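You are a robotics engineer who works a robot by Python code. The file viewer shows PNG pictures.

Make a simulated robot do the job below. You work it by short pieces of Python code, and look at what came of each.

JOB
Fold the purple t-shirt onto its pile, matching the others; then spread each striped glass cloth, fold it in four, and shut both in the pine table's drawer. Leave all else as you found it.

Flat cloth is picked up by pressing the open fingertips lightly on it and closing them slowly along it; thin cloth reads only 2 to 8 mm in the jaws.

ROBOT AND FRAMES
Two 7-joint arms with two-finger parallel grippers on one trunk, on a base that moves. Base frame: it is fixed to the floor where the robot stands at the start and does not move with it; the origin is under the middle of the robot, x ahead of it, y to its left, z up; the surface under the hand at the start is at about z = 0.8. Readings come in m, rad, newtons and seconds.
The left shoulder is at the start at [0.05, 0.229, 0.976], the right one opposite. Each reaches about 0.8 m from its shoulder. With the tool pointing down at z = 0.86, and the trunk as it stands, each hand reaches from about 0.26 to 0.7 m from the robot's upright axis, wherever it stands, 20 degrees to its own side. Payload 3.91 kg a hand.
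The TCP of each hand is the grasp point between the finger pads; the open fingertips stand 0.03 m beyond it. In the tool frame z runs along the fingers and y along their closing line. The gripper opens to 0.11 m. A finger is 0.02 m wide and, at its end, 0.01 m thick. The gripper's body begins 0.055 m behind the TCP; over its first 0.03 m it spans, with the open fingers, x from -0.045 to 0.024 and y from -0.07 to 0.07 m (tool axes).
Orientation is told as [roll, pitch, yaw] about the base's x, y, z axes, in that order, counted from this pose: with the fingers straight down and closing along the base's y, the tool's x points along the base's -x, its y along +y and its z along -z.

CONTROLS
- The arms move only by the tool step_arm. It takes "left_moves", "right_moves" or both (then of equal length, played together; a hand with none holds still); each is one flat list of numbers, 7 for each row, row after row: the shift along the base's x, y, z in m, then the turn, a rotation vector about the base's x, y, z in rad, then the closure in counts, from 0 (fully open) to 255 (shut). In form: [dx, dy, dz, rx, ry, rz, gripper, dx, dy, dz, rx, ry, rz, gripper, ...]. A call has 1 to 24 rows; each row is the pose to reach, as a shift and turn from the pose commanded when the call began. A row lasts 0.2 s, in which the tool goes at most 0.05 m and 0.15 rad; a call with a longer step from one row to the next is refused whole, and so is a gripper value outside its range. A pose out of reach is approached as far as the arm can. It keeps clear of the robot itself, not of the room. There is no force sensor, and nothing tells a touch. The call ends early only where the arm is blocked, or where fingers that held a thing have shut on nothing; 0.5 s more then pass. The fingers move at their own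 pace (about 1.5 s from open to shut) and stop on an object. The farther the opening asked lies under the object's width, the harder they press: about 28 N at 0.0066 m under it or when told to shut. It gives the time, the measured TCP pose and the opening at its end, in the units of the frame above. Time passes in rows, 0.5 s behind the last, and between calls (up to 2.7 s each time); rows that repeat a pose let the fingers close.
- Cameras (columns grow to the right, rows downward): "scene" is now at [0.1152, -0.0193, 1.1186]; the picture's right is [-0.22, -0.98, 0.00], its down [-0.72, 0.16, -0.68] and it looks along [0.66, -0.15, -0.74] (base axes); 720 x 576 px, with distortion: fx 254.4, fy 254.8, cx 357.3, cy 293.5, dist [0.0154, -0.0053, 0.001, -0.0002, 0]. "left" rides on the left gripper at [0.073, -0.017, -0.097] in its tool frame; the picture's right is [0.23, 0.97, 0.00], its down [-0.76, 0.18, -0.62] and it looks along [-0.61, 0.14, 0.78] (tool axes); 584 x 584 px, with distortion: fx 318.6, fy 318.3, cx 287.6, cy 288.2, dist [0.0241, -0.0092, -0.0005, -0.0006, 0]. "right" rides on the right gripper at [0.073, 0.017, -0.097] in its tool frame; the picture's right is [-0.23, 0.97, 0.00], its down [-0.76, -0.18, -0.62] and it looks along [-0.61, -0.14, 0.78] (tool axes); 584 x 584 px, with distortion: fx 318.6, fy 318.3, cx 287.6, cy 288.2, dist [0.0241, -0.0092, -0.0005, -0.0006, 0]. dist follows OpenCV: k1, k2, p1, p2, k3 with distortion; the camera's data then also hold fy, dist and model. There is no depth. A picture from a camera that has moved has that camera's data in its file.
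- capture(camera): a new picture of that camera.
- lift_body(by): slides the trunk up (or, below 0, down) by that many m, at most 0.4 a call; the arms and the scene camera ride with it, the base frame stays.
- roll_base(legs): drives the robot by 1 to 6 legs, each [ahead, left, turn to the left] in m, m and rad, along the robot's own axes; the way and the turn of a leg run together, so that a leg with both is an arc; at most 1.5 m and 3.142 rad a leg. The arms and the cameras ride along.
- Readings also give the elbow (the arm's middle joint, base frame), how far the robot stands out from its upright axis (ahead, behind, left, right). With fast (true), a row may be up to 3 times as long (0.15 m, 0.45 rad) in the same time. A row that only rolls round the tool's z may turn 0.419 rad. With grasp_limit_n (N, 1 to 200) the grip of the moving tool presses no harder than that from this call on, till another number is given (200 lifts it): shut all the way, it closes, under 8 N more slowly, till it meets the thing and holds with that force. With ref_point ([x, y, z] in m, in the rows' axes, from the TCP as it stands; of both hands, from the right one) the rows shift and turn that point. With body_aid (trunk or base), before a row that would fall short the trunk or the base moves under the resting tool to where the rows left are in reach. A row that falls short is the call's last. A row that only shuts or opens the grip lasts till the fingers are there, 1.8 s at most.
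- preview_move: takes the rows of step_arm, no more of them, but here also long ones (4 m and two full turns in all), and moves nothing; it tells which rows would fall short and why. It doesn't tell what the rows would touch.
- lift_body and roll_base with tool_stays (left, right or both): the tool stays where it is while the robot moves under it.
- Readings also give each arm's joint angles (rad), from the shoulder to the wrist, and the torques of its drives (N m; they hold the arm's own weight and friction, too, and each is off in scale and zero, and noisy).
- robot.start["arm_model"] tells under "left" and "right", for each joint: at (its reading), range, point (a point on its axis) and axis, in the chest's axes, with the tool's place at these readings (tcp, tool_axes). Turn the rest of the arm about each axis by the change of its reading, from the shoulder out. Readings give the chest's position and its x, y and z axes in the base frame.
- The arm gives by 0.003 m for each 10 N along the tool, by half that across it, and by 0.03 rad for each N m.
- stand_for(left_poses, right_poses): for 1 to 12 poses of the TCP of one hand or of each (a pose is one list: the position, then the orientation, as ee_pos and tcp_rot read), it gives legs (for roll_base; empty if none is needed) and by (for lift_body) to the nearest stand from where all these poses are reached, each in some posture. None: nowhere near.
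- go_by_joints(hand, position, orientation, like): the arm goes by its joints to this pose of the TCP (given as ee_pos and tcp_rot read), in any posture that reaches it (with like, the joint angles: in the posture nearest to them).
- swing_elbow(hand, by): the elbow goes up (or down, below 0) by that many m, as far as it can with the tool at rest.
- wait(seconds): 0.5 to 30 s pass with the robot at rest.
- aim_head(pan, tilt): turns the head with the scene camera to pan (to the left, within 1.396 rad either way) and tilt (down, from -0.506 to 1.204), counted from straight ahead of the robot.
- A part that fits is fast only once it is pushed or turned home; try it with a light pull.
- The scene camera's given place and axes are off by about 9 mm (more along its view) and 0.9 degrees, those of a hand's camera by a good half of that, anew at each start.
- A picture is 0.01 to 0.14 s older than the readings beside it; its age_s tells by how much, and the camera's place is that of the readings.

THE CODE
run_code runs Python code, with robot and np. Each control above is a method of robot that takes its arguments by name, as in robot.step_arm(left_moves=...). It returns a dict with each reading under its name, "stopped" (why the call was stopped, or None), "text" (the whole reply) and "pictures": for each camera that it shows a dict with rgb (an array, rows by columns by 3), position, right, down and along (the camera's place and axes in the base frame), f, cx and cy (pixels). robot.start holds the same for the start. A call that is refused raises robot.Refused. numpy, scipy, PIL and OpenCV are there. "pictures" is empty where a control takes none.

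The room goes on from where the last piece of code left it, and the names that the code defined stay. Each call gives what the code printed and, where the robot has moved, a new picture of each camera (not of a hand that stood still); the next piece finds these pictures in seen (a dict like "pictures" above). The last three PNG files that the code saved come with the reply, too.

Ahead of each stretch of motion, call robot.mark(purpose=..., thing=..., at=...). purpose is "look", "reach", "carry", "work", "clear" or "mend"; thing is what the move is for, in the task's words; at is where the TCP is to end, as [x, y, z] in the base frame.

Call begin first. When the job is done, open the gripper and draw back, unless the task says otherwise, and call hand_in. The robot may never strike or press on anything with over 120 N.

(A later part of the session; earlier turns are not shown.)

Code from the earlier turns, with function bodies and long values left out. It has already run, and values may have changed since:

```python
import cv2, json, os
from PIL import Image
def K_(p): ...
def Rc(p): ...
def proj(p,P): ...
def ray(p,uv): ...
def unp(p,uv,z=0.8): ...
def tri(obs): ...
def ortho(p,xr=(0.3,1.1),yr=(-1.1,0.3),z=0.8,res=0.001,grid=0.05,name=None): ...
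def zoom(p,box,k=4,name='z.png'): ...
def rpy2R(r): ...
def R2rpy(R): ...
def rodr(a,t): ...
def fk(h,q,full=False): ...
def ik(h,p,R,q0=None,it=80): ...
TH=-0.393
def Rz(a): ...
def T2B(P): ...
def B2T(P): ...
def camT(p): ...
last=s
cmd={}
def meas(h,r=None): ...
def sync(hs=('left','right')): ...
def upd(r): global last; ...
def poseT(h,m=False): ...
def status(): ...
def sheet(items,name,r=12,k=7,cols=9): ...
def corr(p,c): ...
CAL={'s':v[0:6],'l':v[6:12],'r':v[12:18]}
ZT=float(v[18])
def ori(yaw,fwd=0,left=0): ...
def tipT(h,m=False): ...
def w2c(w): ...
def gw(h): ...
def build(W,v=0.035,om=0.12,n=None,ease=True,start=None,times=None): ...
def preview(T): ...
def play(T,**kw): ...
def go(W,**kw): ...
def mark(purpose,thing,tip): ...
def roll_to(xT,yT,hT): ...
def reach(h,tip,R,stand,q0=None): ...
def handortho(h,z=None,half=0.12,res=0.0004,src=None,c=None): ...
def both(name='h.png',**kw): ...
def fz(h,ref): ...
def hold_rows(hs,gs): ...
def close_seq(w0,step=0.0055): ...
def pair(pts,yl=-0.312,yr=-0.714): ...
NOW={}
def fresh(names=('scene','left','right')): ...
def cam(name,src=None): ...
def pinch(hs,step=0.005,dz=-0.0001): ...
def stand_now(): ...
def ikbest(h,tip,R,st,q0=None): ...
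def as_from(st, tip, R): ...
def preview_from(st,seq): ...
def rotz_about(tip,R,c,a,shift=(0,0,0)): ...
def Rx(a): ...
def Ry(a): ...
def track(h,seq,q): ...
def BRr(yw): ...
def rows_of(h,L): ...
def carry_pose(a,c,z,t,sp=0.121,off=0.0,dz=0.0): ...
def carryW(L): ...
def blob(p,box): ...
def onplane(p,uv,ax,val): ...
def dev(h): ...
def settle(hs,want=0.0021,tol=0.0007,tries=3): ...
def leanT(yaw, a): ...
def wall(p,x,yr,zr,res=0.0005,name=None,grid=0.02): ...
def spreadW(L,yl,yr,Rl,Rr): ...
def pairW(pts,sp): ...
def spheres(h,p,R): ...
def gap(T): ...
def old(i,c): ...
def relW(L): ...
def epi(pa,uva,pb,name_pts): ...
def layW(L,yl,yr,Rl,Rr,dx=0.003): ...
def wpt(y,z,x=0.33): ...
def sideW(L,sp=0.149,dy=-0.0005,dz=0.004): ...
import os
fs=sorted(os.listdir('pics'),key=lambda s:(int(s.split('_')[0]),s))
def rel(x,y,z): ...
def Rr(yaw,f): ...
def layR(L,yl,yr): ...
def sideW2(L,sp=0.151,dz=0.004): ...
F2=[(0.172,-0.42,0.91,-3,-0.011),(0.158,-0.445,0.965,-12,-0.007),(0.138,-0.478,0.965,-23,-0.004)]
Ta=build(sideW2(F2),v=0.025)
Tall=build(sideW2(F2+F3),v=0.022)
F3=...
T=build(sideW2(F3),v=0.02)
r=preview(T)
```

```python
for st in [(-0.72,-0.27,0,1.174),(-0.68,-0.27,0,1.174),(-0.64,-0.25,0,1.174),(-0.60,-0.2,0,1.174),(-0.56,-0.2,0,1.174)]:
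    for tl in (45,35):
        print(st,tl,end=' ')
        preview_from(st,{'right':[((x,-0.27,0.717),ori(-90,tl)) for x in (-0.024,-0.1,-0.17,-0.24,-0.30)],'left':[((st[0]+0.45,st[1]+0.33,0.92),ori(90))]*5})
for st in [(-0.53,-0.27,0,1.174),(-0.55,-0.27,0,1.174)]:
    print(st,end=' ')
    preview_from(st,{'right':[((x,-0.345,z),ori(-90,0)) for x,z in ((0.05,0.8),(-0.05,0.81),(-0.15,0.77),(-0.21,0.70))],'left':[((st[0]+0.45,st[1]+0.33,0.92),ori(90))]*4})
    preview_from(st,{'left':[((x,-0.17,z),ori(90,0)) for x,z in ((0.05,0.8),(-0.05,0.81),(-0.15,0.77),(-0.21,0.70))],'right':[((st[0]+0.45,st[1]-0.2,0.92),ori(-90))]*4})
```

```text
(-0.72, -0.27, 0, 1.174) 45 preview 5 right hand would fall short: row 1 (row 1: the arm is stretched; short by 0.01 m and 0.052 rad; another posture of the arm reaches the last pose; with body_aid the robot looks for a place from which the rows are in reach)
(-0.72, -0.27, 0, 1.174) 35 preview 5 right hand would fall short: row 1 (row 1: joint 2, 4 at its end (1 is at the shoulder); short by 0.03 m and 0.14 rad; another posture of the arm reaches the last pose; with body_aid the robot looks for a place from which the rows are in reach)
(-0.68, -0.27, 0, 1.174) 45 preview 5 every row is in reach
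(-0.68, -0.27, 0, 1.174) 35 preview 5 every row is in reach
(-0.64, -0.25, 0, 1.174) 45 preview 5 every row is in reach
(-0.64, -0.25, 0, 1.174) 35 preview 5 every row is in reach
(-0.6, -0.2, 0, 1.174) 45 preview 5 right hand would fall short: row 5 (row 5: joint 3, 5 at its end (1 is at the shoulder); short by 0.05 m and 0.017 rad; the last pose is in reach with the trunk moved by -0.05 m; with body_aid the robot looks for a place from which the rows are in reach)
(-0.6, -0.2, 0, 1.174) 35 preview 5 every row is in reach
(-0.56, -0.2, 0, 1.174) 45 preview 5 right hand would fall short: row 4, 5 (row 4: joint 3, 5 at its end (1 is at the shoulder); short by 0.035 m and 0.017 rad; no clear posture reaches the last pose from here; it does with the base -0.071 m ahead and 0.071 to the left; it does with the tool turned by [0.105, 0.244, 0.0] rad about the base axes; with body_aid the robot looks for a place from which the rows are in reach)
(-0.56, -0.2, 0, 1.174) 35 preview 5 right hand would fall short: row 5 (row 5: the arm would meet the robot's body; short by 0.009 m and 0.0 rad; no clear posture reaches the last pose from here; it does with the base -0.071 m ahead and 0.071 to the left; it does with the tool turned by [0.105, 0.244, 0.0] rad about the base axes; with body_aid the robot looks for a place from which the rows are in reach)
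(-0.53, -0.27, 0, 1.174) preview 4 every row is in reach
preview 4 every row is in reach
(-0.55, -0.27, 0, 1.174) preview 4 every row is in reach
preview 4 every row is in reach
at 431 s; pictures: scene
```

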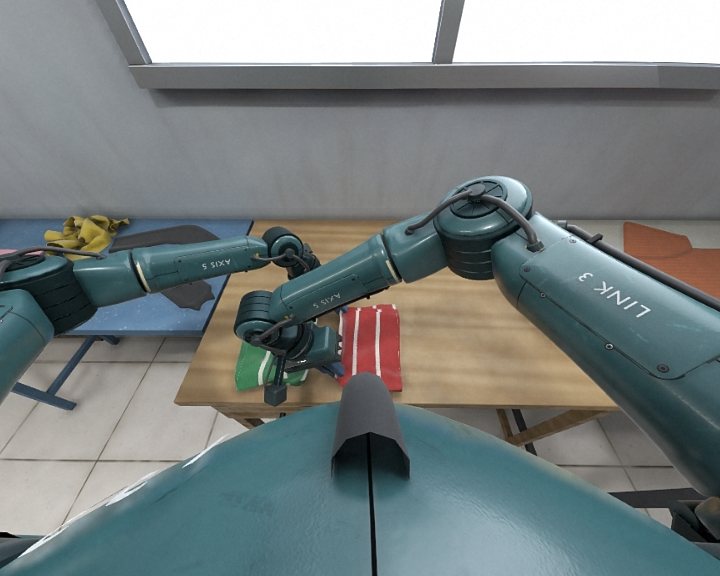

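```python
c=[]
for f in fs+sorted(set(os.listdir('pics'))-set(fs)):
    if (f.endswith('_left.png') or f.endswith('_right.png')):
        i=int(f.split('_')[0]); h=f.split('_')[1][:-4]
        try:
            d=json.load(open('pics/'+f[:-4]+'.json'))
        except Exception: continue
        d={k:(np.array(x) if isinstance(x,list) else x) for k,x in d.items()}; d['rgb']=np.array(Image.open('pics/'+f).convert('RGB')); p=camT(corr(d,CAL[h[0]]))
        P=np.array([-0.9,-0.3,0.0]); uv=proj(p,P); o=p['position']
        t=(o[2]-0.8)/o[2]; hit=o+t*(P-o)
        if 0<uv[0]<584 and 0<uv[1]<400 and hit[0]<0.0: c.append((f,p)); print(f,o.round(2),uv.round())
seenp=[];sel=[]
for f,p in c:
    q=tuple(p['position'].round(2))
    if q not in seenp: seenp.append(q); sel.append((f,p))
print([f for f,_ in sel])
ims=[ortho(p,xr=(-1.6,0.0),yr=(-1.1,0.5),z=0.0,res=0.003,grid=0.2) for f,p in sel][:9]
if ims:
    while len(ims)%3: ims.append(ims[0]*0)
    Image.fromarray(np.vstack([np.hstack(ims[k:k+3]) for k in range(0,len(ims),3)])).save('z.png')
for st,tl in [((-0.62,-0.24,0,1.174),38),((-0.63,-0.26,0,1.174),38),((-0.61,-0.26,0,1.174),35)]:
    preview_from(st,{'right':[((x,-0.27,0.717),ori(-90,tl)) for x in (-0.024,-0.1,-0.17,-0.24,-0.30)],'left':[((st[0]+0.45,st[1]+0.33,0.92),ori(90))]*5})
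```

```text
142_left.png [ 0.19 -0.24  1.09] [ 79. 296.]
144_left.png [ 0.19 -0.24  1.09] [ 79. 296.]
146_left.png [ 0.19 -0.24  1.09] [ 79. 296.]
149_left.png [ 0.13 -0.01  0.96] [299. 341.]
151_left.png [ 0.13 -0.01  0.96] [299. 341.]
155_left.png [ 0.13 -0.01  0.93] [299. 346.]
157_left.png [ 0.13 -0.01  0.93] [299. 346.]
160_left.png [ 0.17 -0.01  1.05] [295. 330.]
173_left.png [ 0.14 -0.3   0.94] [234. 334.]
175_left.png [ 0.14 -0.3   0.94] [234. 334.]
240_left.png [ 0.22 -0.35  1.35] [561. 330.]
242_left.png [ 0.22 -0.35  1.35] [561. 330.]
253_left.png [ 0.23 -0.28  1.01] [236. 337.]
255_left.png [ 0.23 -0.28  1.01] [236. 337.]
273_left.png [ 0.24 -0.27  1.02] [238. 338.]
371_left.png [ 0.13 -0.31  0.94] [228. 334.]
373_left.png [ 0.13 -0.31  0.94] [228. 334.]
421_left.png [ 0.29 -0.09  1.09] [368. 384.]
423_left.png [ 0.29 -0.09  1.09] [368. 384.]
486_left.png [ 0.13 -0.31  0.96] [231. 335.]
488_left.png [ 0.13 -0.31  0.96] [231. 335.]
492_left.png [ 0.11 -0.29  0.97] [236. 325.]
494_left.png [ 0.11 -0.29  0.97] [236. 325.]
536_left.png [ 0.29 -0.41  1.08] [109. 337.]
538_left.png [ 0.29 -0.41  1.08] [108. 337.]
['142_left.png', '149_left.png', '155_left.png', '160_left.png', '173_left.png', '240_left.png', '253_left.png', '273_left.png', '371_left.png', '421_left.png', '486_left.png', '492_left.png', '536_left.png']
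preview 5 every row is in reach
preview 5 every row is in reach
preview 5 every row is in reach
at 431 s; pictures: scene, z.png
```

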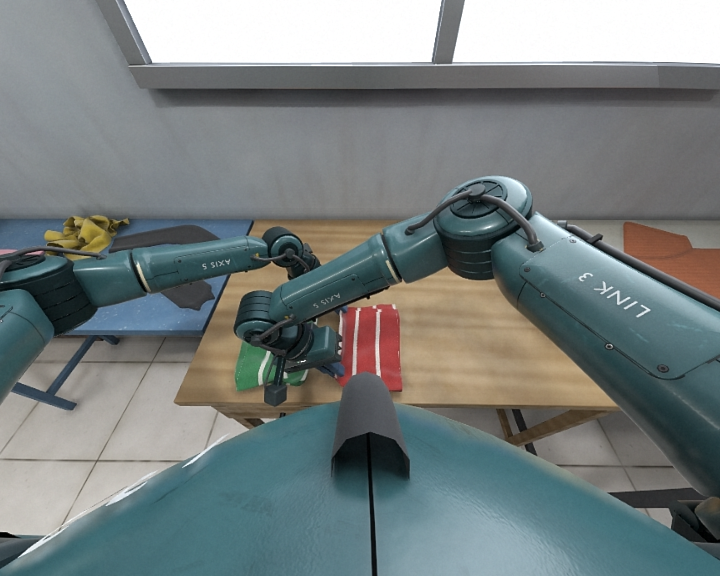

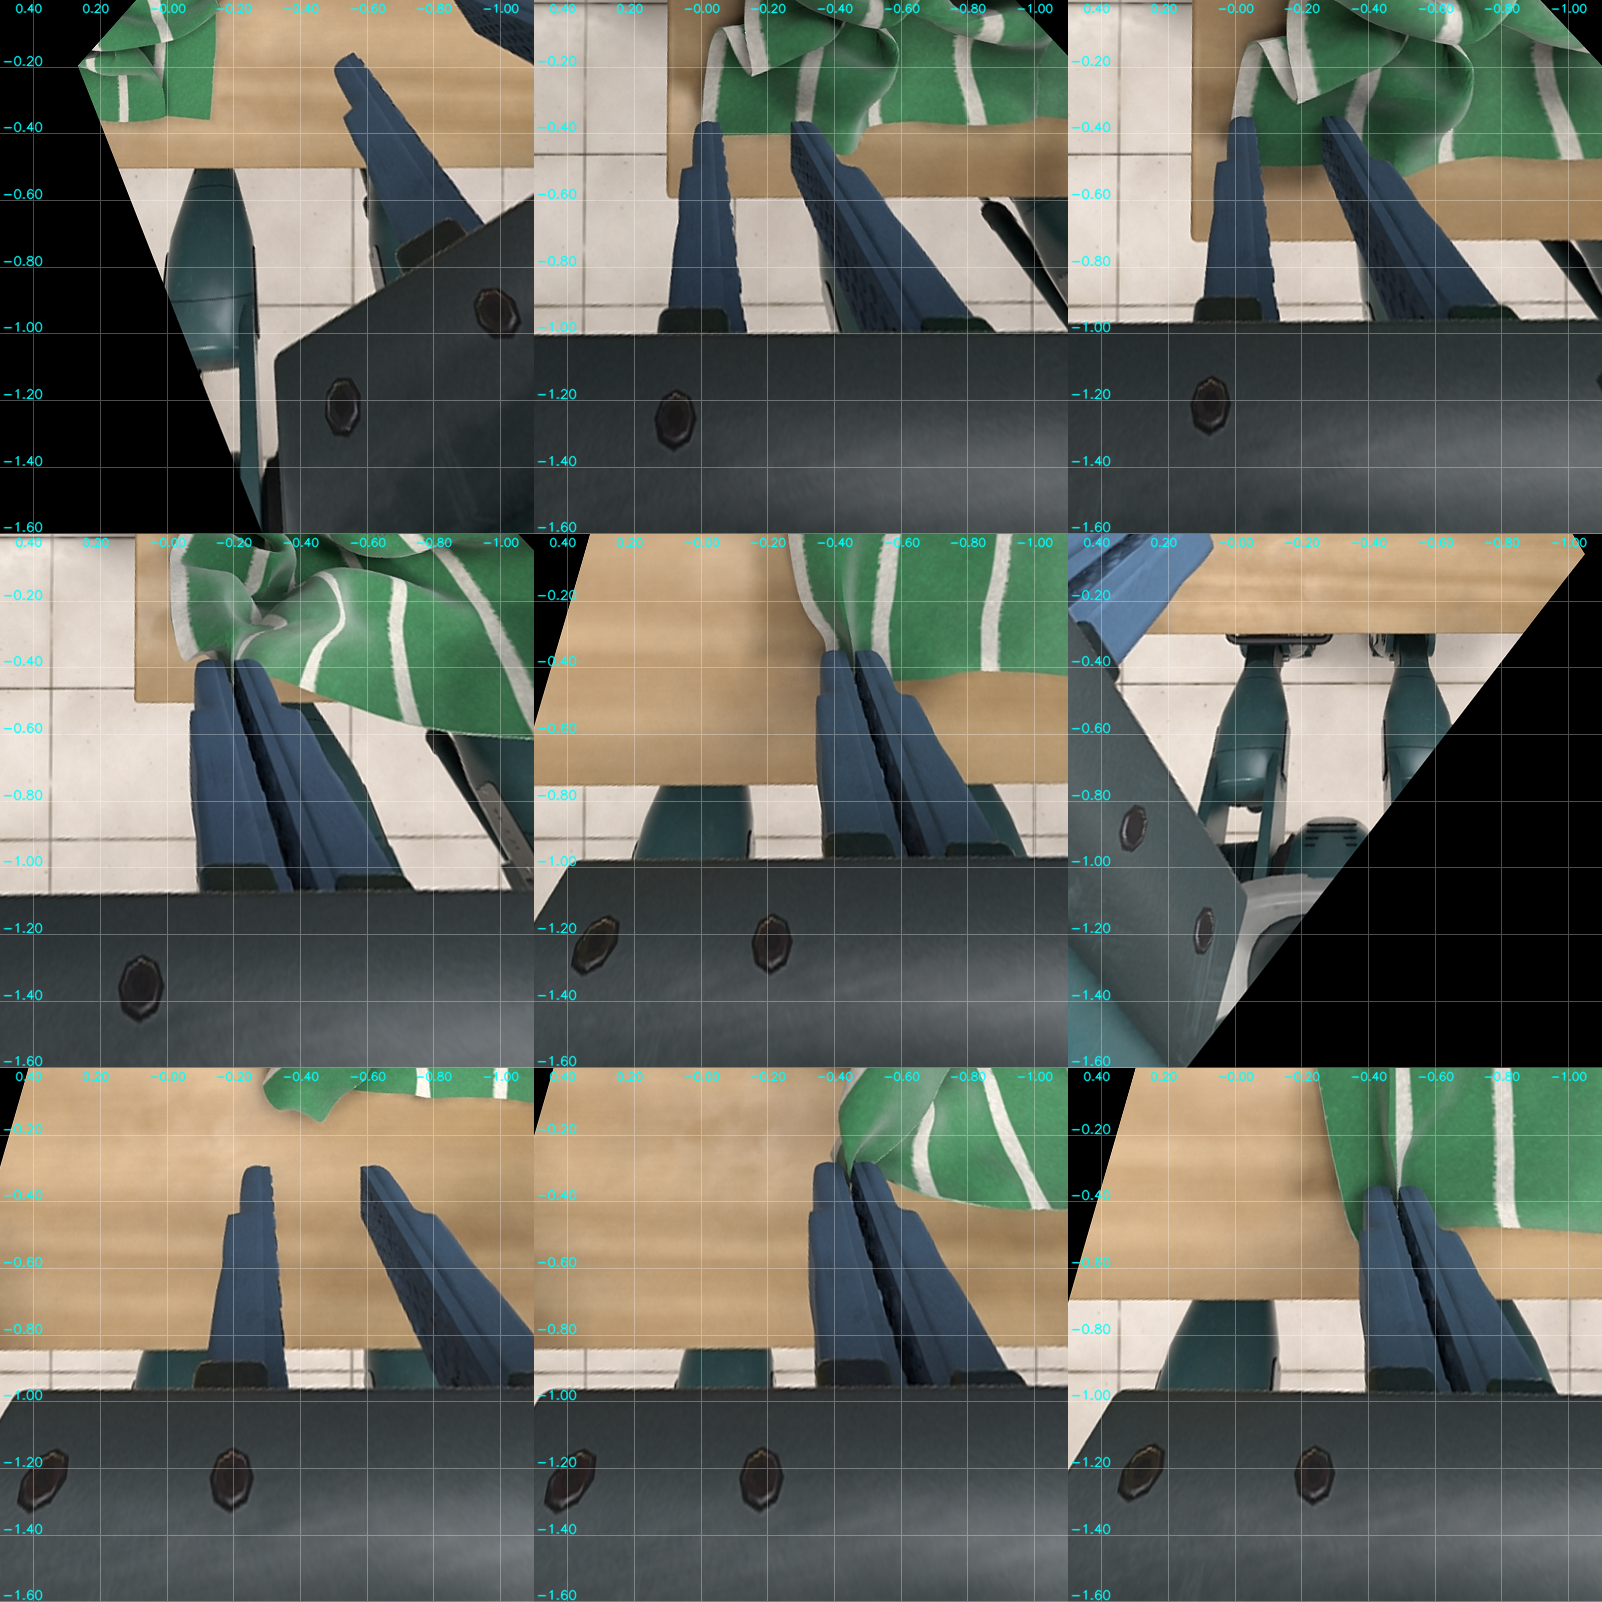

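```python
mark('clear','red striped glass cloth',(0.21,-0.25,0.90))
W={'left':[((0.2115,-0.294,0.813),None,None),((0.2115,-0.290,0.815),None,0.022),((0.2115,-0.274,0.845),ori(180,0,-25),0.03),((0.21,-0.235,0.905),ori(170,0,-10),0.04)],
   'right':[((0.0605,-0.298,0.817),None,None),((0.0605,-0.294,0.819),None,0.022),((0.0605,-0.278,0.849),ori(0,0,-25),0.03),((0.065,-0.29,0.905),ori(-8,0,-10),0.035)]}
T=build(W,v=0.03,times=[1.5,3,1.5,0]); r=preview(T); print(gap(T).min())
if 'every row' in r['text']:
    play(T)
    mark('reach',"pine table's drawer",(-0.03,-0.27,0.72))
    upd(robot.roll_base(legs=[roll_to(-0.622,-0.26,0.0)])); sync(); status(); fresh()
    print(tipT('left'),tipT('right'))
```

```text
preview 11 every row is in reach
0.043
left T pos [-0.1506 -0.1366  0.9346] rpy [0.169 0.035 2.969] d(mm) [0. 0. 0.] w 0.0388 q [ 1.46  0.66 -1.59  1.71 -1.59  1.34  0.86] elb [-0.32  0.15  1.15]
right T pos [-0.2953 -0.1923  0.9345] rpy [-0.175 -0.028 -0.138] d(mm) [0. 0. 0.] w 0.0328 q [ 1.66 -0.06 -1.81  1.7  -1.49  1.49 -1.26] elb [-0.27 -0.45  1.2 ]
base T [-0.625 -0.257] -0.001 chest z 1.175 t 436.3
[-0.15042275 -0.14172533  0.90504551] [-0.29515198 -0.19762037  0.90496978]
at 436 s; pictures: scene, right, left
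```

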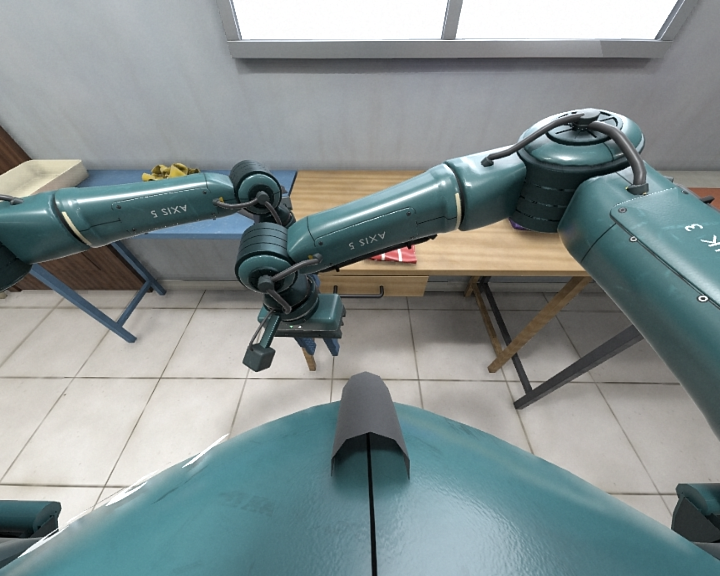

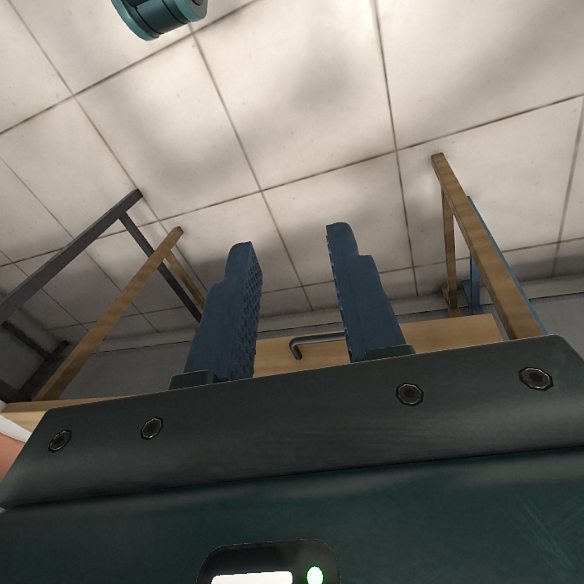

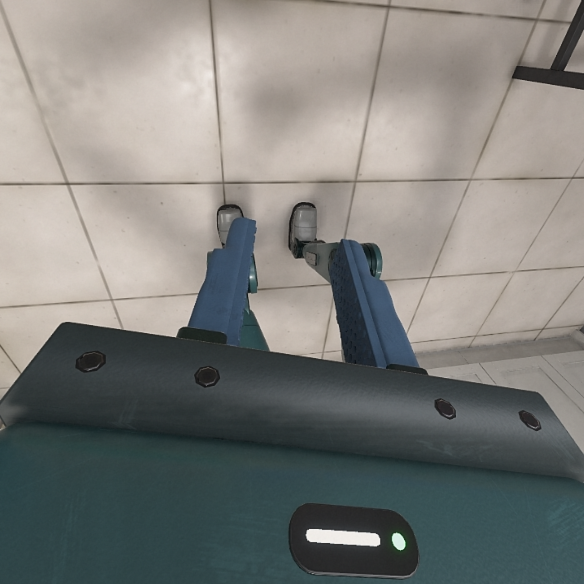

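```python
W={'left':[((-0.15,-0.04,0.91),ori(130,0,-3),0.04),((-0.13,0.03,0.91),ori(90),0.04)],
   'right':[((-0.21,-0.26,0.86),ori(-48,20),0.033),((-0.072,-0.262,0.768),ori(-90,38),0.033)]}
T=build(W,v=0.04,om=0.14); r=preview(T); print(gap(T))
if 'every row' in r['text']:
    play(T); status(); fresh()
    ortho(cam('scene'),xr=(-0.1,0.40),yr=(-0.55,0.05),z=ZT+.008,res=.0006,name='o.png')
    zoom(NOW['scene'],(240,190,460,330),5,'z.png')
```

```text
preview 14 every row is in reach
[0.036 0.03  0.039 0.057 0.08  0.104 0.115 0.118 0.125 0.136 0.146 0.145
 0.149 0.152]
left T pos [-0.1302  0.0295  0.9394] rpy [ 0.004 -0.003  1.569] d(mm) [-0.2 -0.5 -0.6] w 0.0388 q [ 1.52  0.92 -1.64  1.62 -1.61  1.47 -0.87] elb [-0.37  0.21  1.16]
right T pos [-0.0908 -0.2624  0.7915] rpy [ 0.661  0.    -1.569] d(mm) [-0.4 -0.4 -0.1] w 0.0328 q [ 1.28  0.17 -1.96  1.42 -2.57  1.09  0.14] elb [-0.28 -0.52  1.08]
base T [-0.625 -0.257] -0.001 chest z 1.1745 t 439.6
at 440 s; pictures: scene, right, left, o.png, z.png
```

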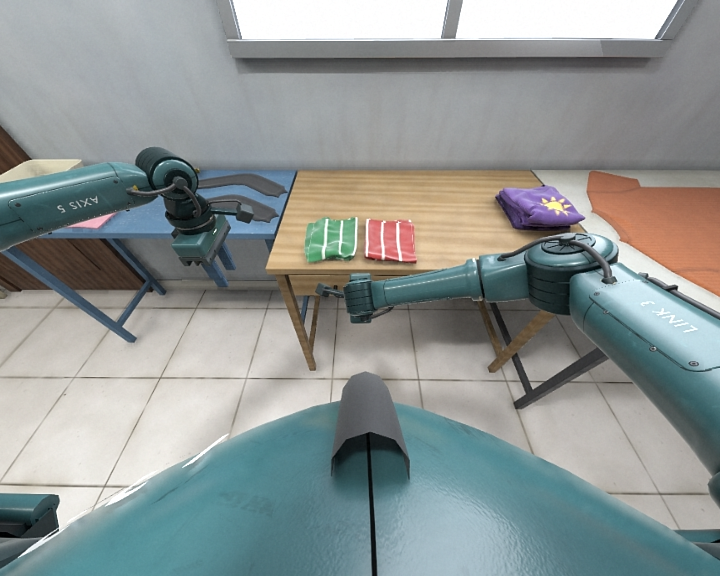

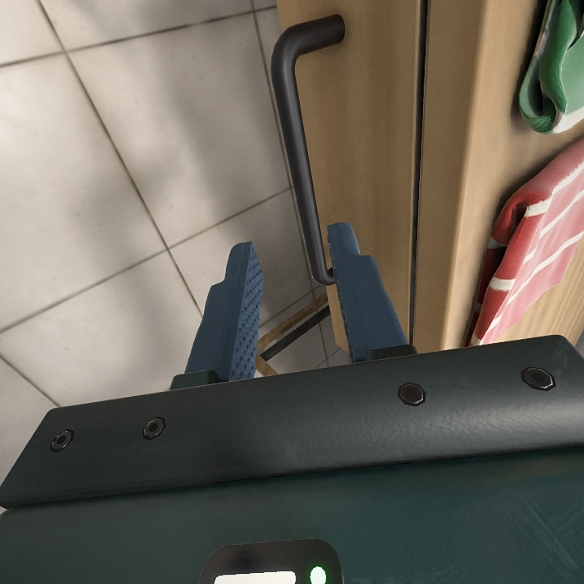

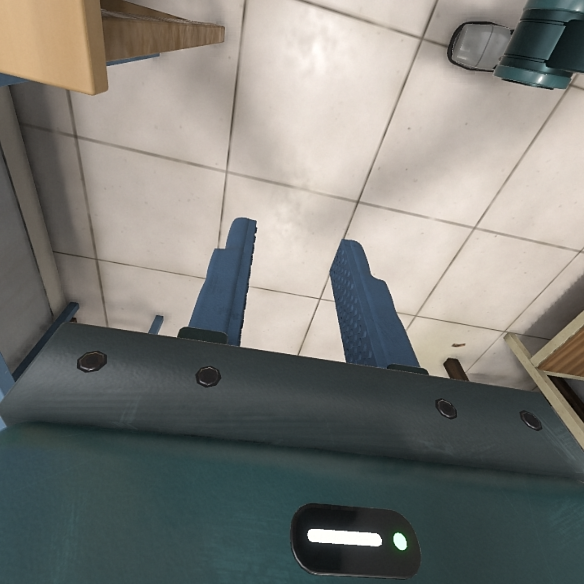

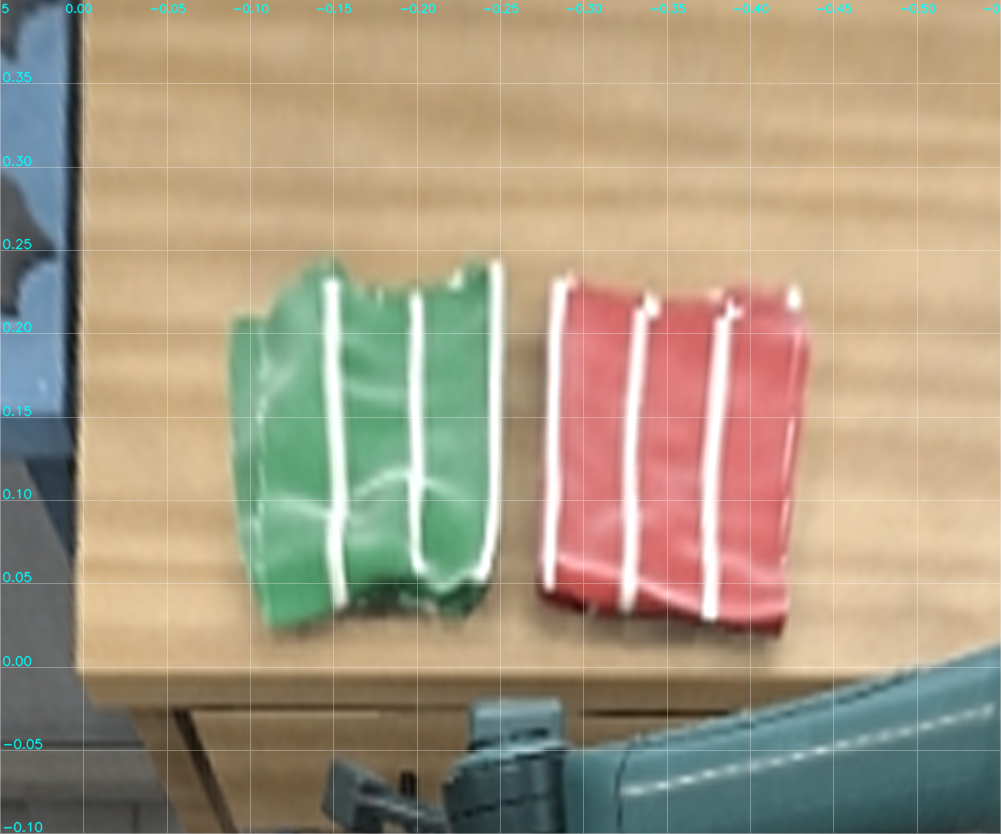

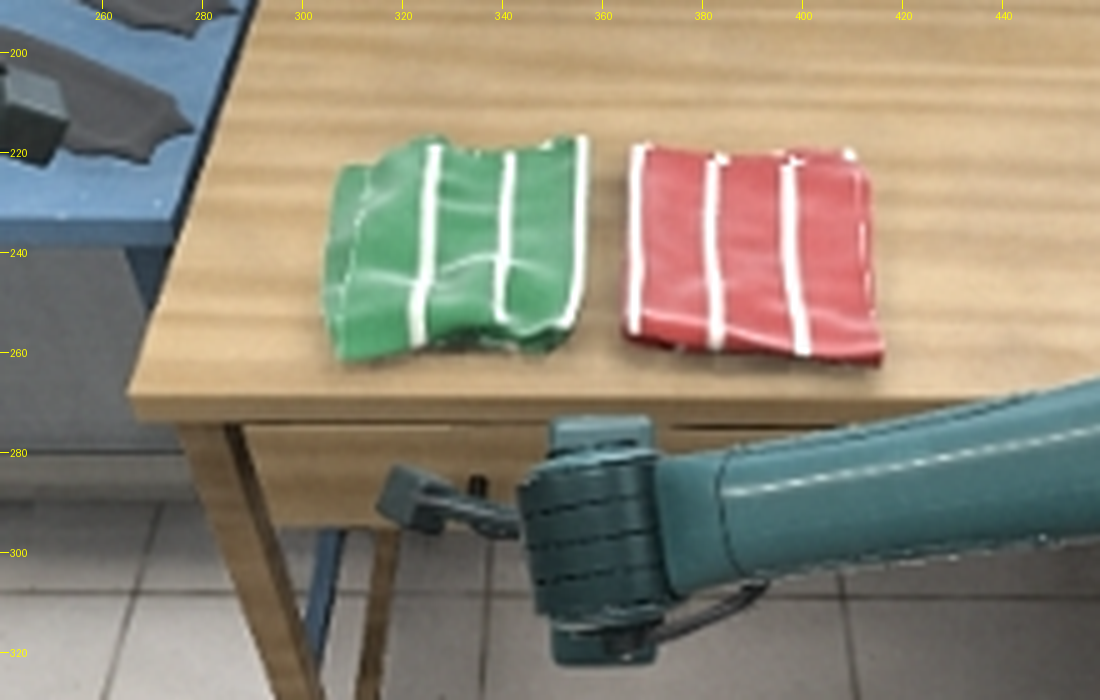

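```python
Rn=cam('right')
def line_xz(p,uv):
    d=ray(p,uv); o=p['position']; n=np.array([d[2],-d[0]]); n/=np.linalg.norm(n); return n, n@o[[0,2]]
obs=[(Rn,(286,90)),(Rn,(300,170)),(Rn,(314,252)),(old(428,'right'),(60,62)),(old(428,'right'),(170,27)),(old(150,'right'),(100,62)),(old(150,'right'),(215,30))]
A_=np.array([line_xz(*o)[0] for o in obs]); b_=np.array([line_xz(*o)[1] for o in obs]); s=np.linalg.lstsq(A_,b_,rcond=None)[0]; print(s,(A_@s-b_).round(4))
for uv in ((283,45),(322,278),(338,29)):
    d=ray(Rn,uv); o=Rn['position']; t=(s[1]-o[2])/d[2]; print(uv,(o+t*d).round(4))
# width
for uv in ((289,170),(310,170)):
    n,b=line_xz(Rn,uv); print(n@s-b)
p,R=poseT('right',True); tip=p+0.03*R[:,2]; v=np.array([s[0],tip[1],s[1]])-tip; print('bar in tool axes from the tip',(R.T@v).round(4))
zoom(NOW['right'],(240,0,584,350),3,'z.png')
```

```text
[-0.02869568  0.73045162] [ 0.0012  0.0002 -0.0015  0.0018 -0.0007 -0.0013  0.0002]
(283, 45) [-0.0239 -0.192   0.7305]
(322, 278) [-0.0283 -0.3266  0.7305]
(338, 29) [ 0.0116 -0.1925  0.7305]
-0.00584244771864445
0.005740329142577161
bar in tool axes from the tip [-0.0001  0.0116  0.0563]
at 440 s; pictures: z.png
```

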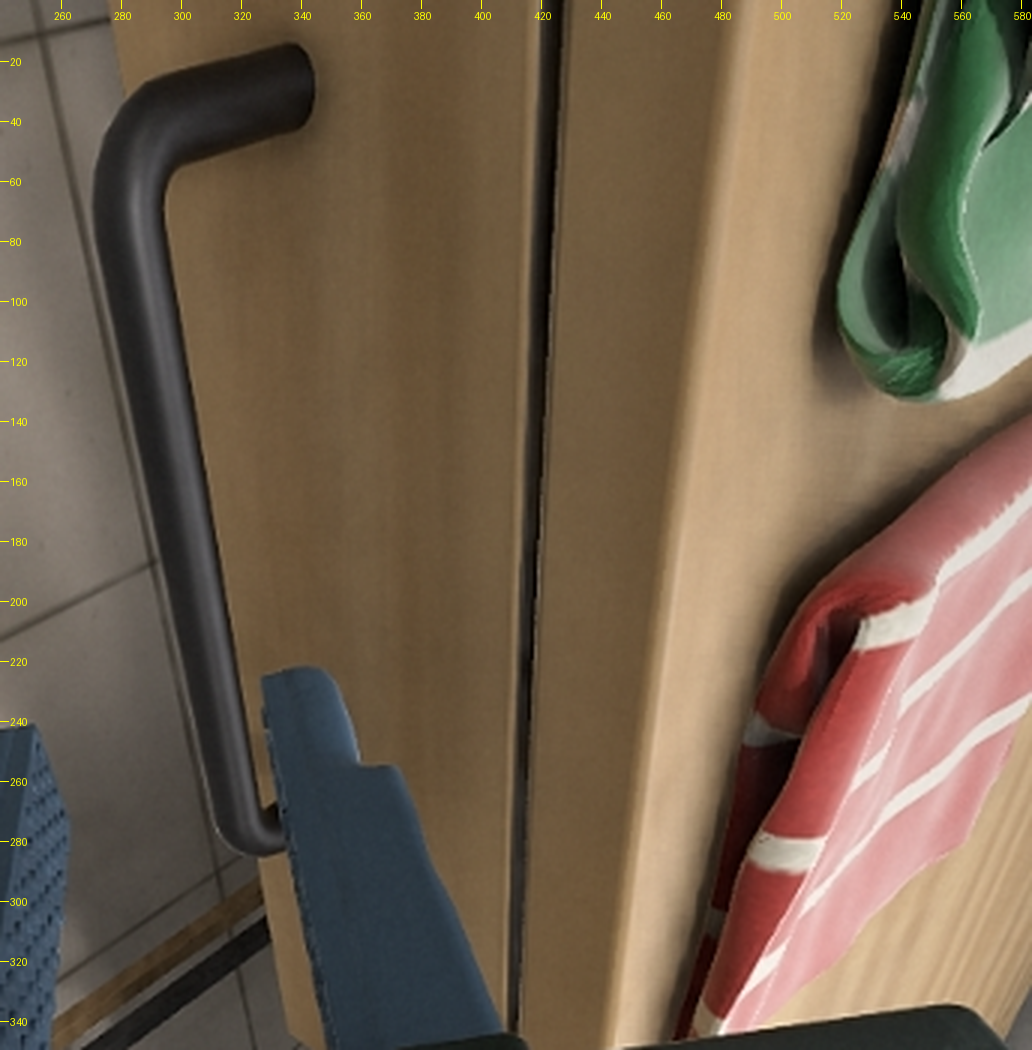

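```python
HB=np.array([-0.0287,-0.26,0.7305]); ax=ori(-90,38)[:,2]; tg=HB+0.017*ax
W={'right':[(tg-0.036*ax,None,0.03),(tg,None,0.03)]}
T=build(W,v=0.018); r=preview(T)
if 'every row' in r['text']:
    play(T); status()
    p,R=poseT('right'); play({'right':[(p,R,255.)]}); status()
    if last['right_grip_width']>0.006:
        mark('work',"pine table's drawer",tg+[-0.27,0,0])
        go({'right':[(tg+[-0.012,0,0],None,None),(tg+[-0.16,0,0],None,None)]},v=0.018,times=[2,0]); status()
    fresh(); zoom(NOW['scene'],(240,190,460,380),5,'z.png')
```

```text
preview 6 every row is in reach
left T pos [-0.1302  0.0296  0.9395] rpy [ 0.004 -0.003  1.571] d(mm) [-0.2 -0.4 -0.5] w 0.0388 q [ 1.52  0.92 -1.64  1.62 -1.61  1.47 -0.87] elb [-0.37  0.21  1.16]
right T pos [-0.0371 -0.2593  0.7413] rpy [ 0.662 -0.003 -1.565] d(mm) [-0.4  0.7  0.6] w 0.0296 q [ 1.17  0.03 -1.96  1.   -2.52  0.87 -0.  ] elb [-0.29 -0.48  1.05]
base T [-0.625 -0.257] -0.001 chest z 1.1745 t 441.3
left T pos [-0.1303  0.0295  0.9397] rpy [ 0.004 -0.003  1.571] d(mm) [-0.3 -0.5 -0.3] w 0.0388 q [ 1.52  0.92 -1.64  1.62 -1.61  1.47 -0.87] elb [-0.37  0.21  1.16]
right T pos [-0.0394 -0.2607  0.7396] rpy [ 6.600e-01  1.000e-03 -1.574e+00] d(mm) [-2.7 -0.7 -1.1] w 0.012 q [ 1.17  0.03 -1.96  1.01 -2.53  0.87  0.01] elb [-0.29 -0.48  1.05]
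base T [-0.625 -0.257] -0.001 chest z 1.1745 t 442.1
left T pos [-0.1293  0.0298  0.9386] rpy [ 0.004 -0.003  1.571] d(mm) [ 0.7 -0.2 -1.4] w 0.0388 q [ 1.52  0.92 -1.64  1.62 -1.61  1.47 -0.87] elb [-0.37  0.21  1.16]
right T pos [-0.1886 -0.2589  0.7403] rpy [ 0.682  0.009 -1.574] d(mm) [ 8.1  1.1 -0.4] w 0.0116 q [ 1.13  0.17 -2.04  1.62 -2.81  1.27  0.4 ] elb [-0.3  -0.52  1.03]
base T [-0.625 -0.257] -0.001 chest z 1.1745 t 444.8
at 445 s; pictures: scene, right, z.png
```

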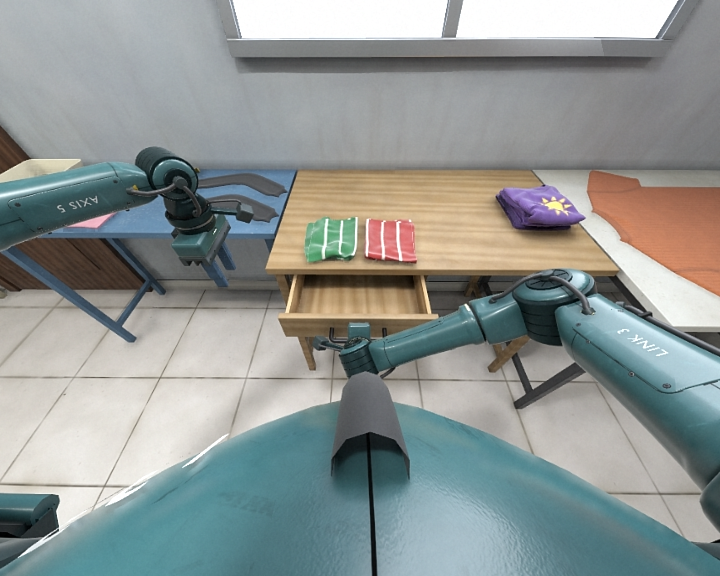

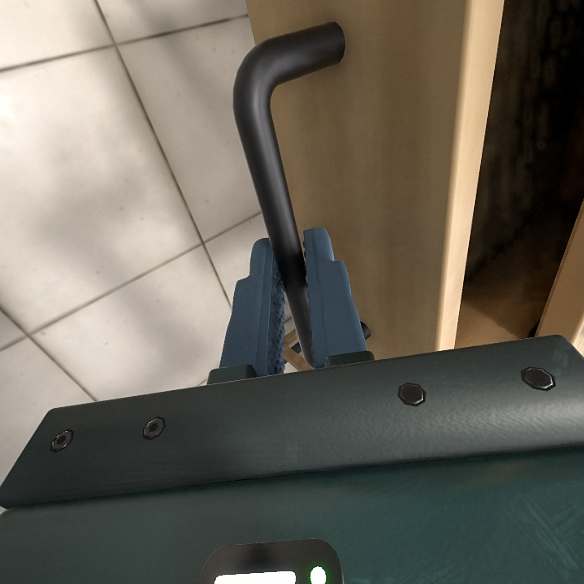

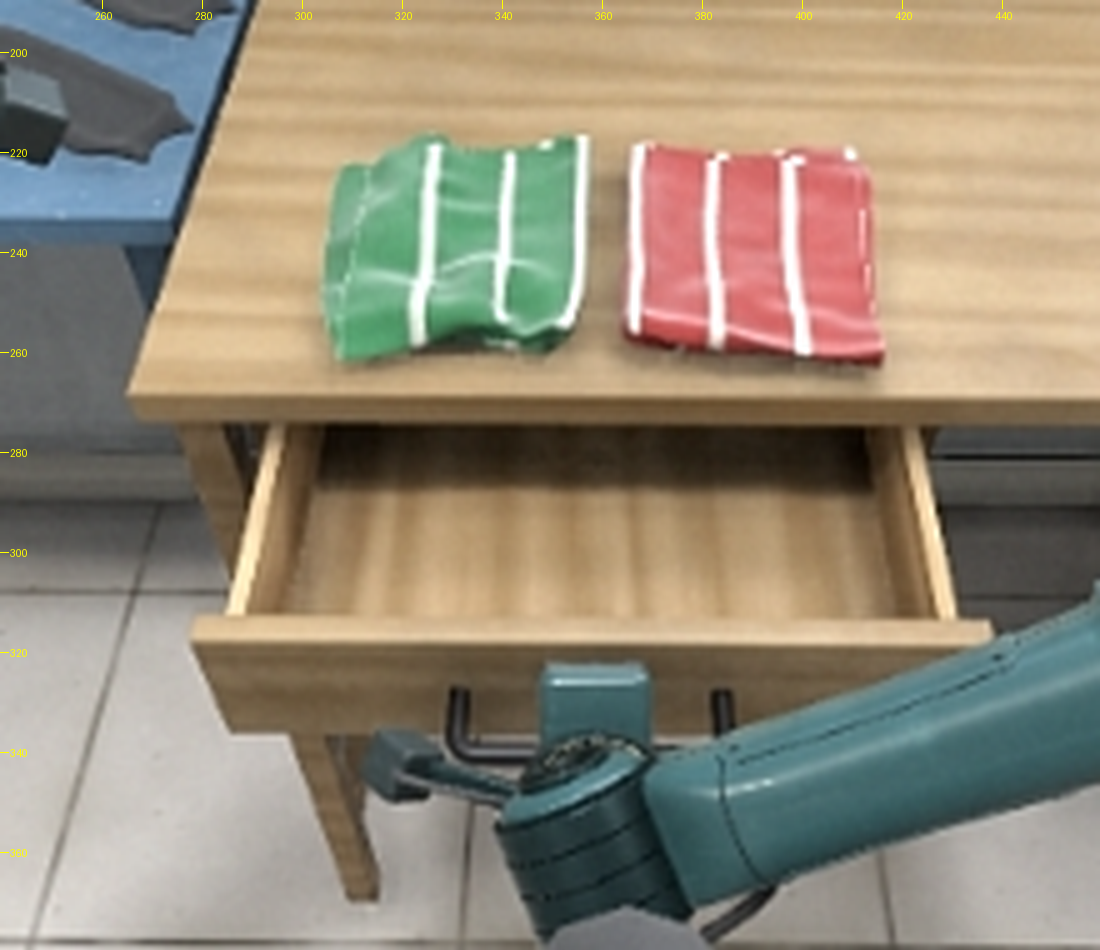

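```python
S=cam('scene')
for nm,uv,z in (('front top L',(278.2,317.8),0.775),('front top R',(437.6,314),0.775),('front top inner L',(279.5,313),0.775),
   ('wall L inner top near',(288.8,312),0.765),('wall L inner top far',(296.5,275),0.765),('wall R inner top near',(427.5,313),0.765),('wall R inner top far',(420.3,275),0.765),
   ('floor L',(297,312),0.695),('floor L far',(304.5,276),0.695),('floor R',(418,312),0.695),('floor R far',(412.5,276),0.695),('front bottom L',(285.5,336),0.68)):
    print(nm,unp(S,uv,z).round(3))
x0=poseT('right',True)[0][0]
go({'right':[(tg+[-0.167,0,0],None,None)]},n=2); status(); print(poseT('right',True)[0][0]-x0)
```

```text
front top L [-0.146 -0.053  0.775]
front top R [-0.134 -0.458  0.775]
front top inner L [-0.132 -0.054  0.775]
wall L inner top near [-0.121 -0.074  0.765]
wall L inner top far [ 0.011 -0.074  0.765]
wall R inner top near [-0.124 -0.436  0.765]
wall R inner top far [ 0.011 -0.438  0.765]
floor L [-0.073 -0.075  0.695]
floor L far [ 0.072 -0.078  0.695]
floor R [-0.072 -0.432  0.695]
floor R far [ 0.072 -0.435  0.695]
front bottom L [-0.144 -0.051  0.68 ]
left T pos [-0.1293  0.0297  0.9386] rpy [ 0.004 -0.003  1.571] d(mm) [ 0.7 -0.3 -1.4] w 0.0388 q [ 1.52  0.92 -1.64  1.62 -1.61  1.47 -0.87] elb [-0.37  0.21  1.16]
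right T pos [-0.1957 -0.2586  0.7403] rpy [ 0.682  0.009 -1.574] d(mm) [ 8.   1.4 -0.4] w 0.0116 q [ 1.12  0.17 -2.05  1.64 -2.82  1.29  0.41] elb [-0.3  -0.52  1.03]
base T [-0.625 -0.257] -0.001 chest z 1.1744 t 445.6
-0.0070226798782577204
at 446 s; pictures: scene, right
```

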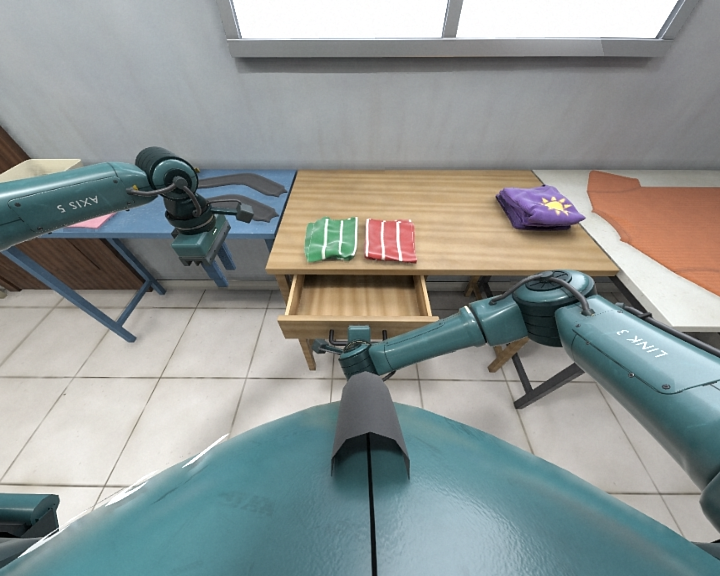

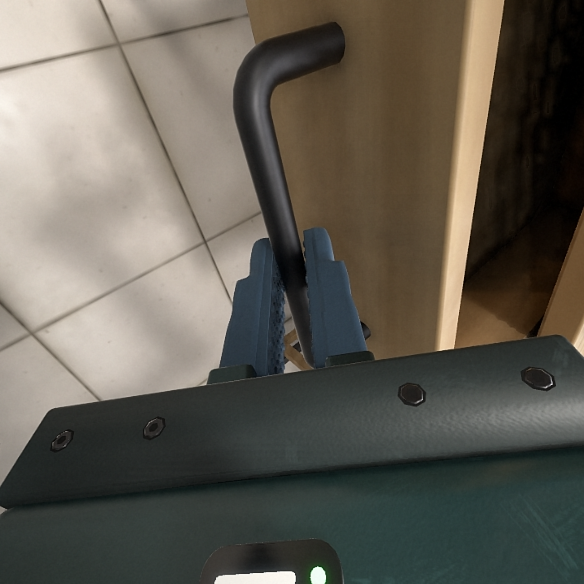

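```python
d=0.167
while d<0.279:
    d=min(d+0.016,0.279)
    T=build({'right':[(tg+[-d,0,0],ori(-90,38-3*(d-0.167)/0.112),None)]},n=2)
    r=upd(robot.step_arm(right_moves=rows_of('right',T['right'])))
    L=T['right']; cmd['right']=(T2B(L[-1][0]),Rz(TH)@L[-1][1])
    lag=(poseT('right',True)[0]-poseT('right')[0])*1000
    print(round(d,3),lag.round(1),last['right_grip_width'],np.round(last['right_joint angles'],2))
    if r.get('stopped') or lag[0]>11.5: print(r['text'][:400]); break
status(); fresh(); zoom(NOW['scene'],(240,190,480,400),5,'z.png')
```

```text
0.183 [ 8.   1.4 -0.5] 0.012 [ 1.12  0.17 -2.07  1.68 -2.82  1.31  0.44]
0.199 [ 8.2  1.7 -0.6] 0.0116 [ 1.11  0.17 -2.08  1.72 -2.83  1.35  0.46]
0.215 [ 8.2  1.7 -0.8] 0.012 [ 1.1   0.17 -2.08  1.75 -2.84  1.39  0.48]
0.231 [ 8.   1.9 -0.8] 0.012 [ 1.08  0.17 -2.09  1.79 -2.85  1.42  0.5 ]
0.247 [ 8.6  2.  -1. ] 0.0116 [ 1.07  0.16 -2.1   1.82 -2.86  1.46  0.52]
0.263 [ 8.6  2.2 -0.8] 0.012 [ 1.05  0.16 -2.1   1.85 -2.87  1.5   0.54]
0.279 [ 8.1  2.7 -0.9] 0.012 [ 1.03  0.15 -2.11  1.88 -2.88  1.53  0.56]
left T pos [-0.1294  0.0298  0.9387] rpy [ 0.004 -0.003  1.571] d(mm) [ 0.6 -0.2 -1.3] w 0.0388 q [ 1.52  0.92 -1.64  1.62 -1.61  1.47 -0.87] elb [-0.37  0.21  1.16]
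right T pos [-0.3063 -0.2573  0.7408] rpy [ 0.628  0.01  -1.572] d(mm) [ 8.1  2.7 -0.9] w 0.012 q [ 1.03  0.15 -2.11  1.88 -2.88  1.53  0.56] elb [-0.31 -0.52  1.01]
base T [-0.625 -0.257] -0.001 chest z 1.1747 t 451.0
at 451 s; pictures: scene, right, z.png
```

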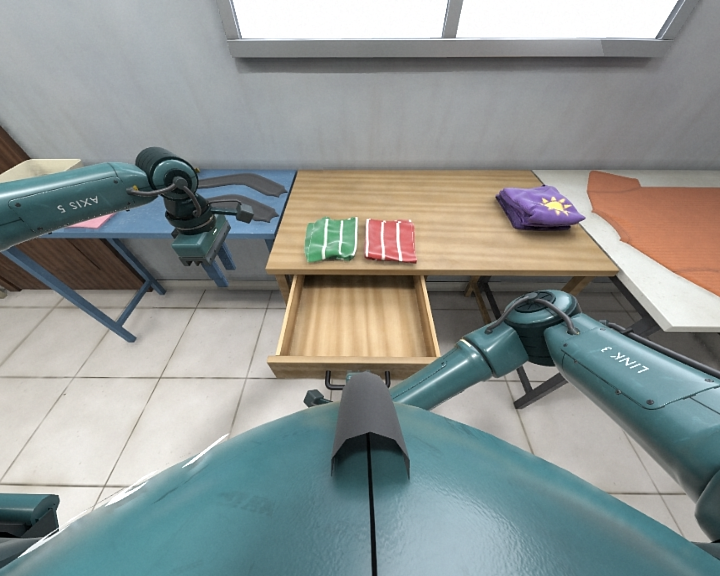

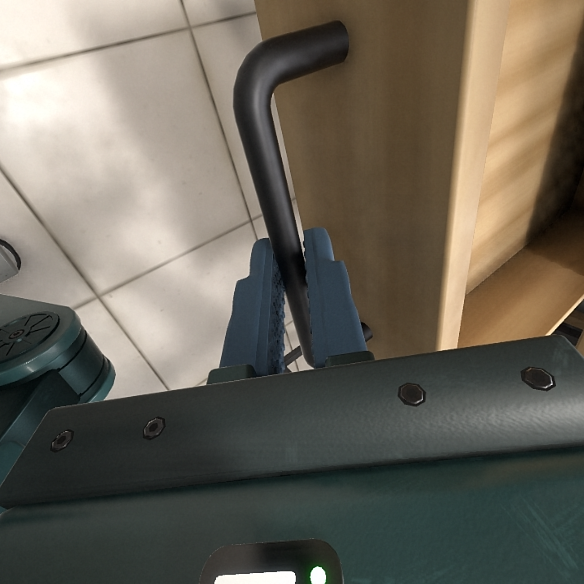

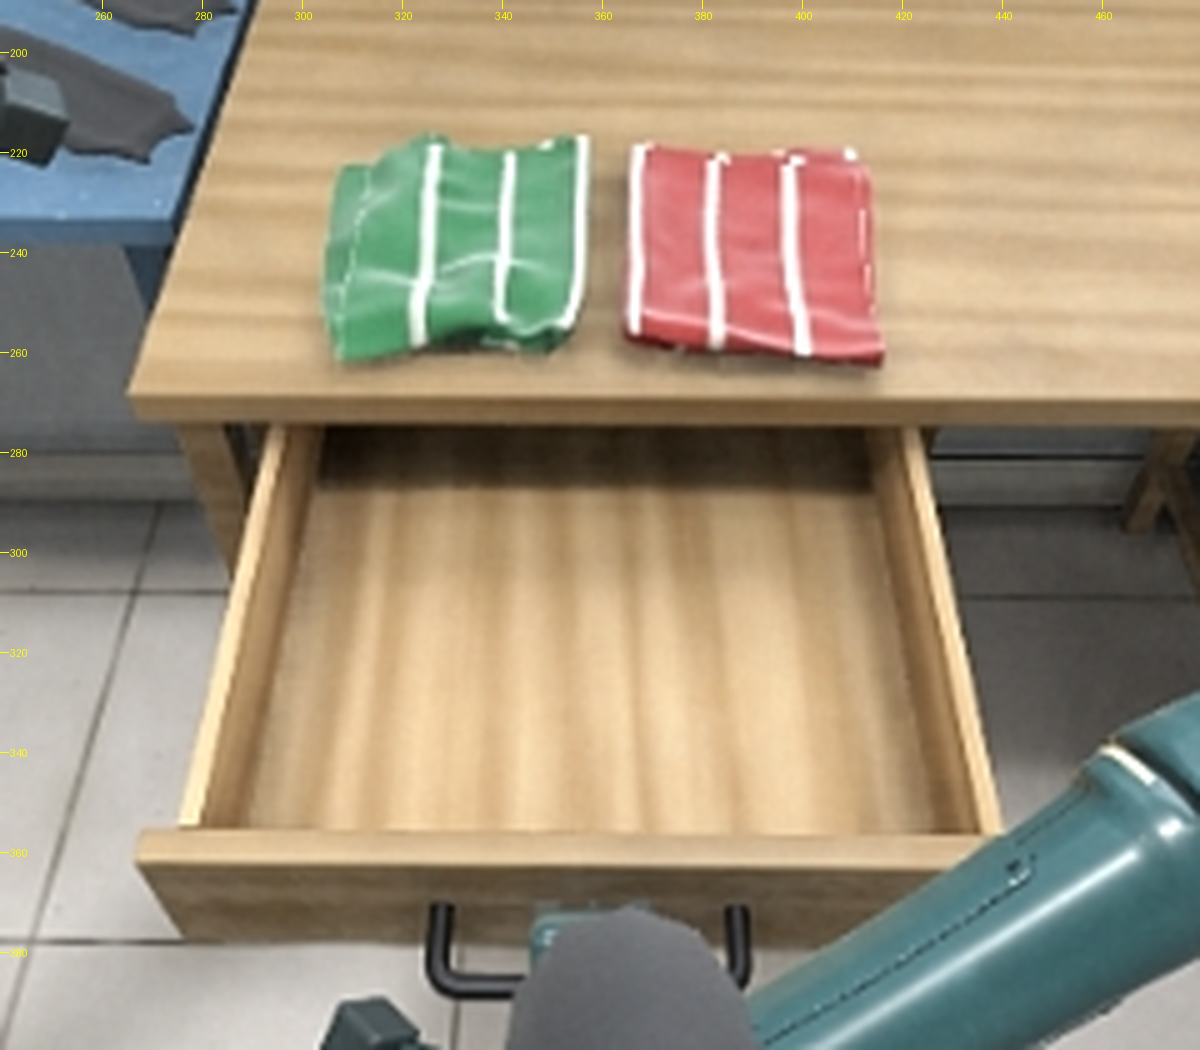

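```python
t0=tipT('right',True); R_=poseT('right')[1]; ax=R_[:,2]; print(t0)
mark('clear',"pine table's drawer",(-0.27,-0.3,0.86))
W={'right':[(t0+[0,-0.002,0],None,0.028),(t0-0.03*ax,None,0.032),(t0+[-0.02,-0.01,0.075],ori(-90,24),0.034),((-0.25,-0.30,0.85),ori(-92,10),0.038),((-0.15,-0.33,0.865),ori(-95,3),0.038)]}
T=build(W,v=0.035,times=[2.5,1.5,0,0,0]); r=preview(T)
if 'every row' in r['text']:
    play(T)
    mark('reach','red striped glass cloth',(0.043,-0.345,0.80))
    upd(robot.roll_base(legs=[roll_to(-0.535,-0.262,0.0)])); sync(); status()
    W={'right':[((0.0,-0.342,0.86),ori(-96,1),0.038),((0.04,-0.345,0.84),ori(-97,0),0.038)]}
    T=build(W,v=0.03); r=preview(T)
    if 'every row' in r['text']: play(T)
    status(); fresh()
    Image.fromarray(handortho('right',z=0.806,half=0.11,res=0.0003)).save('h.png')
```

```text
[-0.28868143 -0.25709947  0.71652509]
preview 13 every row is in reach
left T pos [-0.0433  0.0257  0.9393] rpy [ 0.004 -0.003  1.571] d(mm) [0. 0. 0.] w 0.0388 q [ 1.52  0.92 -1.64  1.62 -1.61  1.47 -0.87] elb [-0.28  0.2   1.16]
right T pos [-0.0653 -0.3335  0.8942] rpy [ 0.052  0.002 -1.658] d(mm) [0. 0. 0.] w 0.0368 q [ 1.37  0.43 -1.59  1.62 -1.81  1.46 -0.28] elb [-0.2  -0.6   1.12]
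base T [-0.534 -0.261] -0.003 chest z 1.1749 t 455.6
preview 6 every row is in reach
left T pos [-0.0432  0.0257  0.9396] rpy [ 0.004 -0.003  1.571] d(mm) [0.1 0.  0.3] w 0.0388 q [ 1.52  0.92 -1.64  1.62 -1.61  1.47 -0.87] elb [-0.28  0.2   1.16]
right T pos [ 0.0396 -0.3446  0.8699] rpy [ 0.002 -0.004 -1.691] d(mm) [-0.4  0.4 -0.1] w 0.0368 q [ 1.35  0.21 -1.56  0.98 -1.73  1.42 -0.68] elb [-0.19 -0.54  1.11]
base T [-0.534 -0.261] -0.003 chest z 1.1749 t 457.3
at 457 s; pictures: scene, right, left, h.png
```

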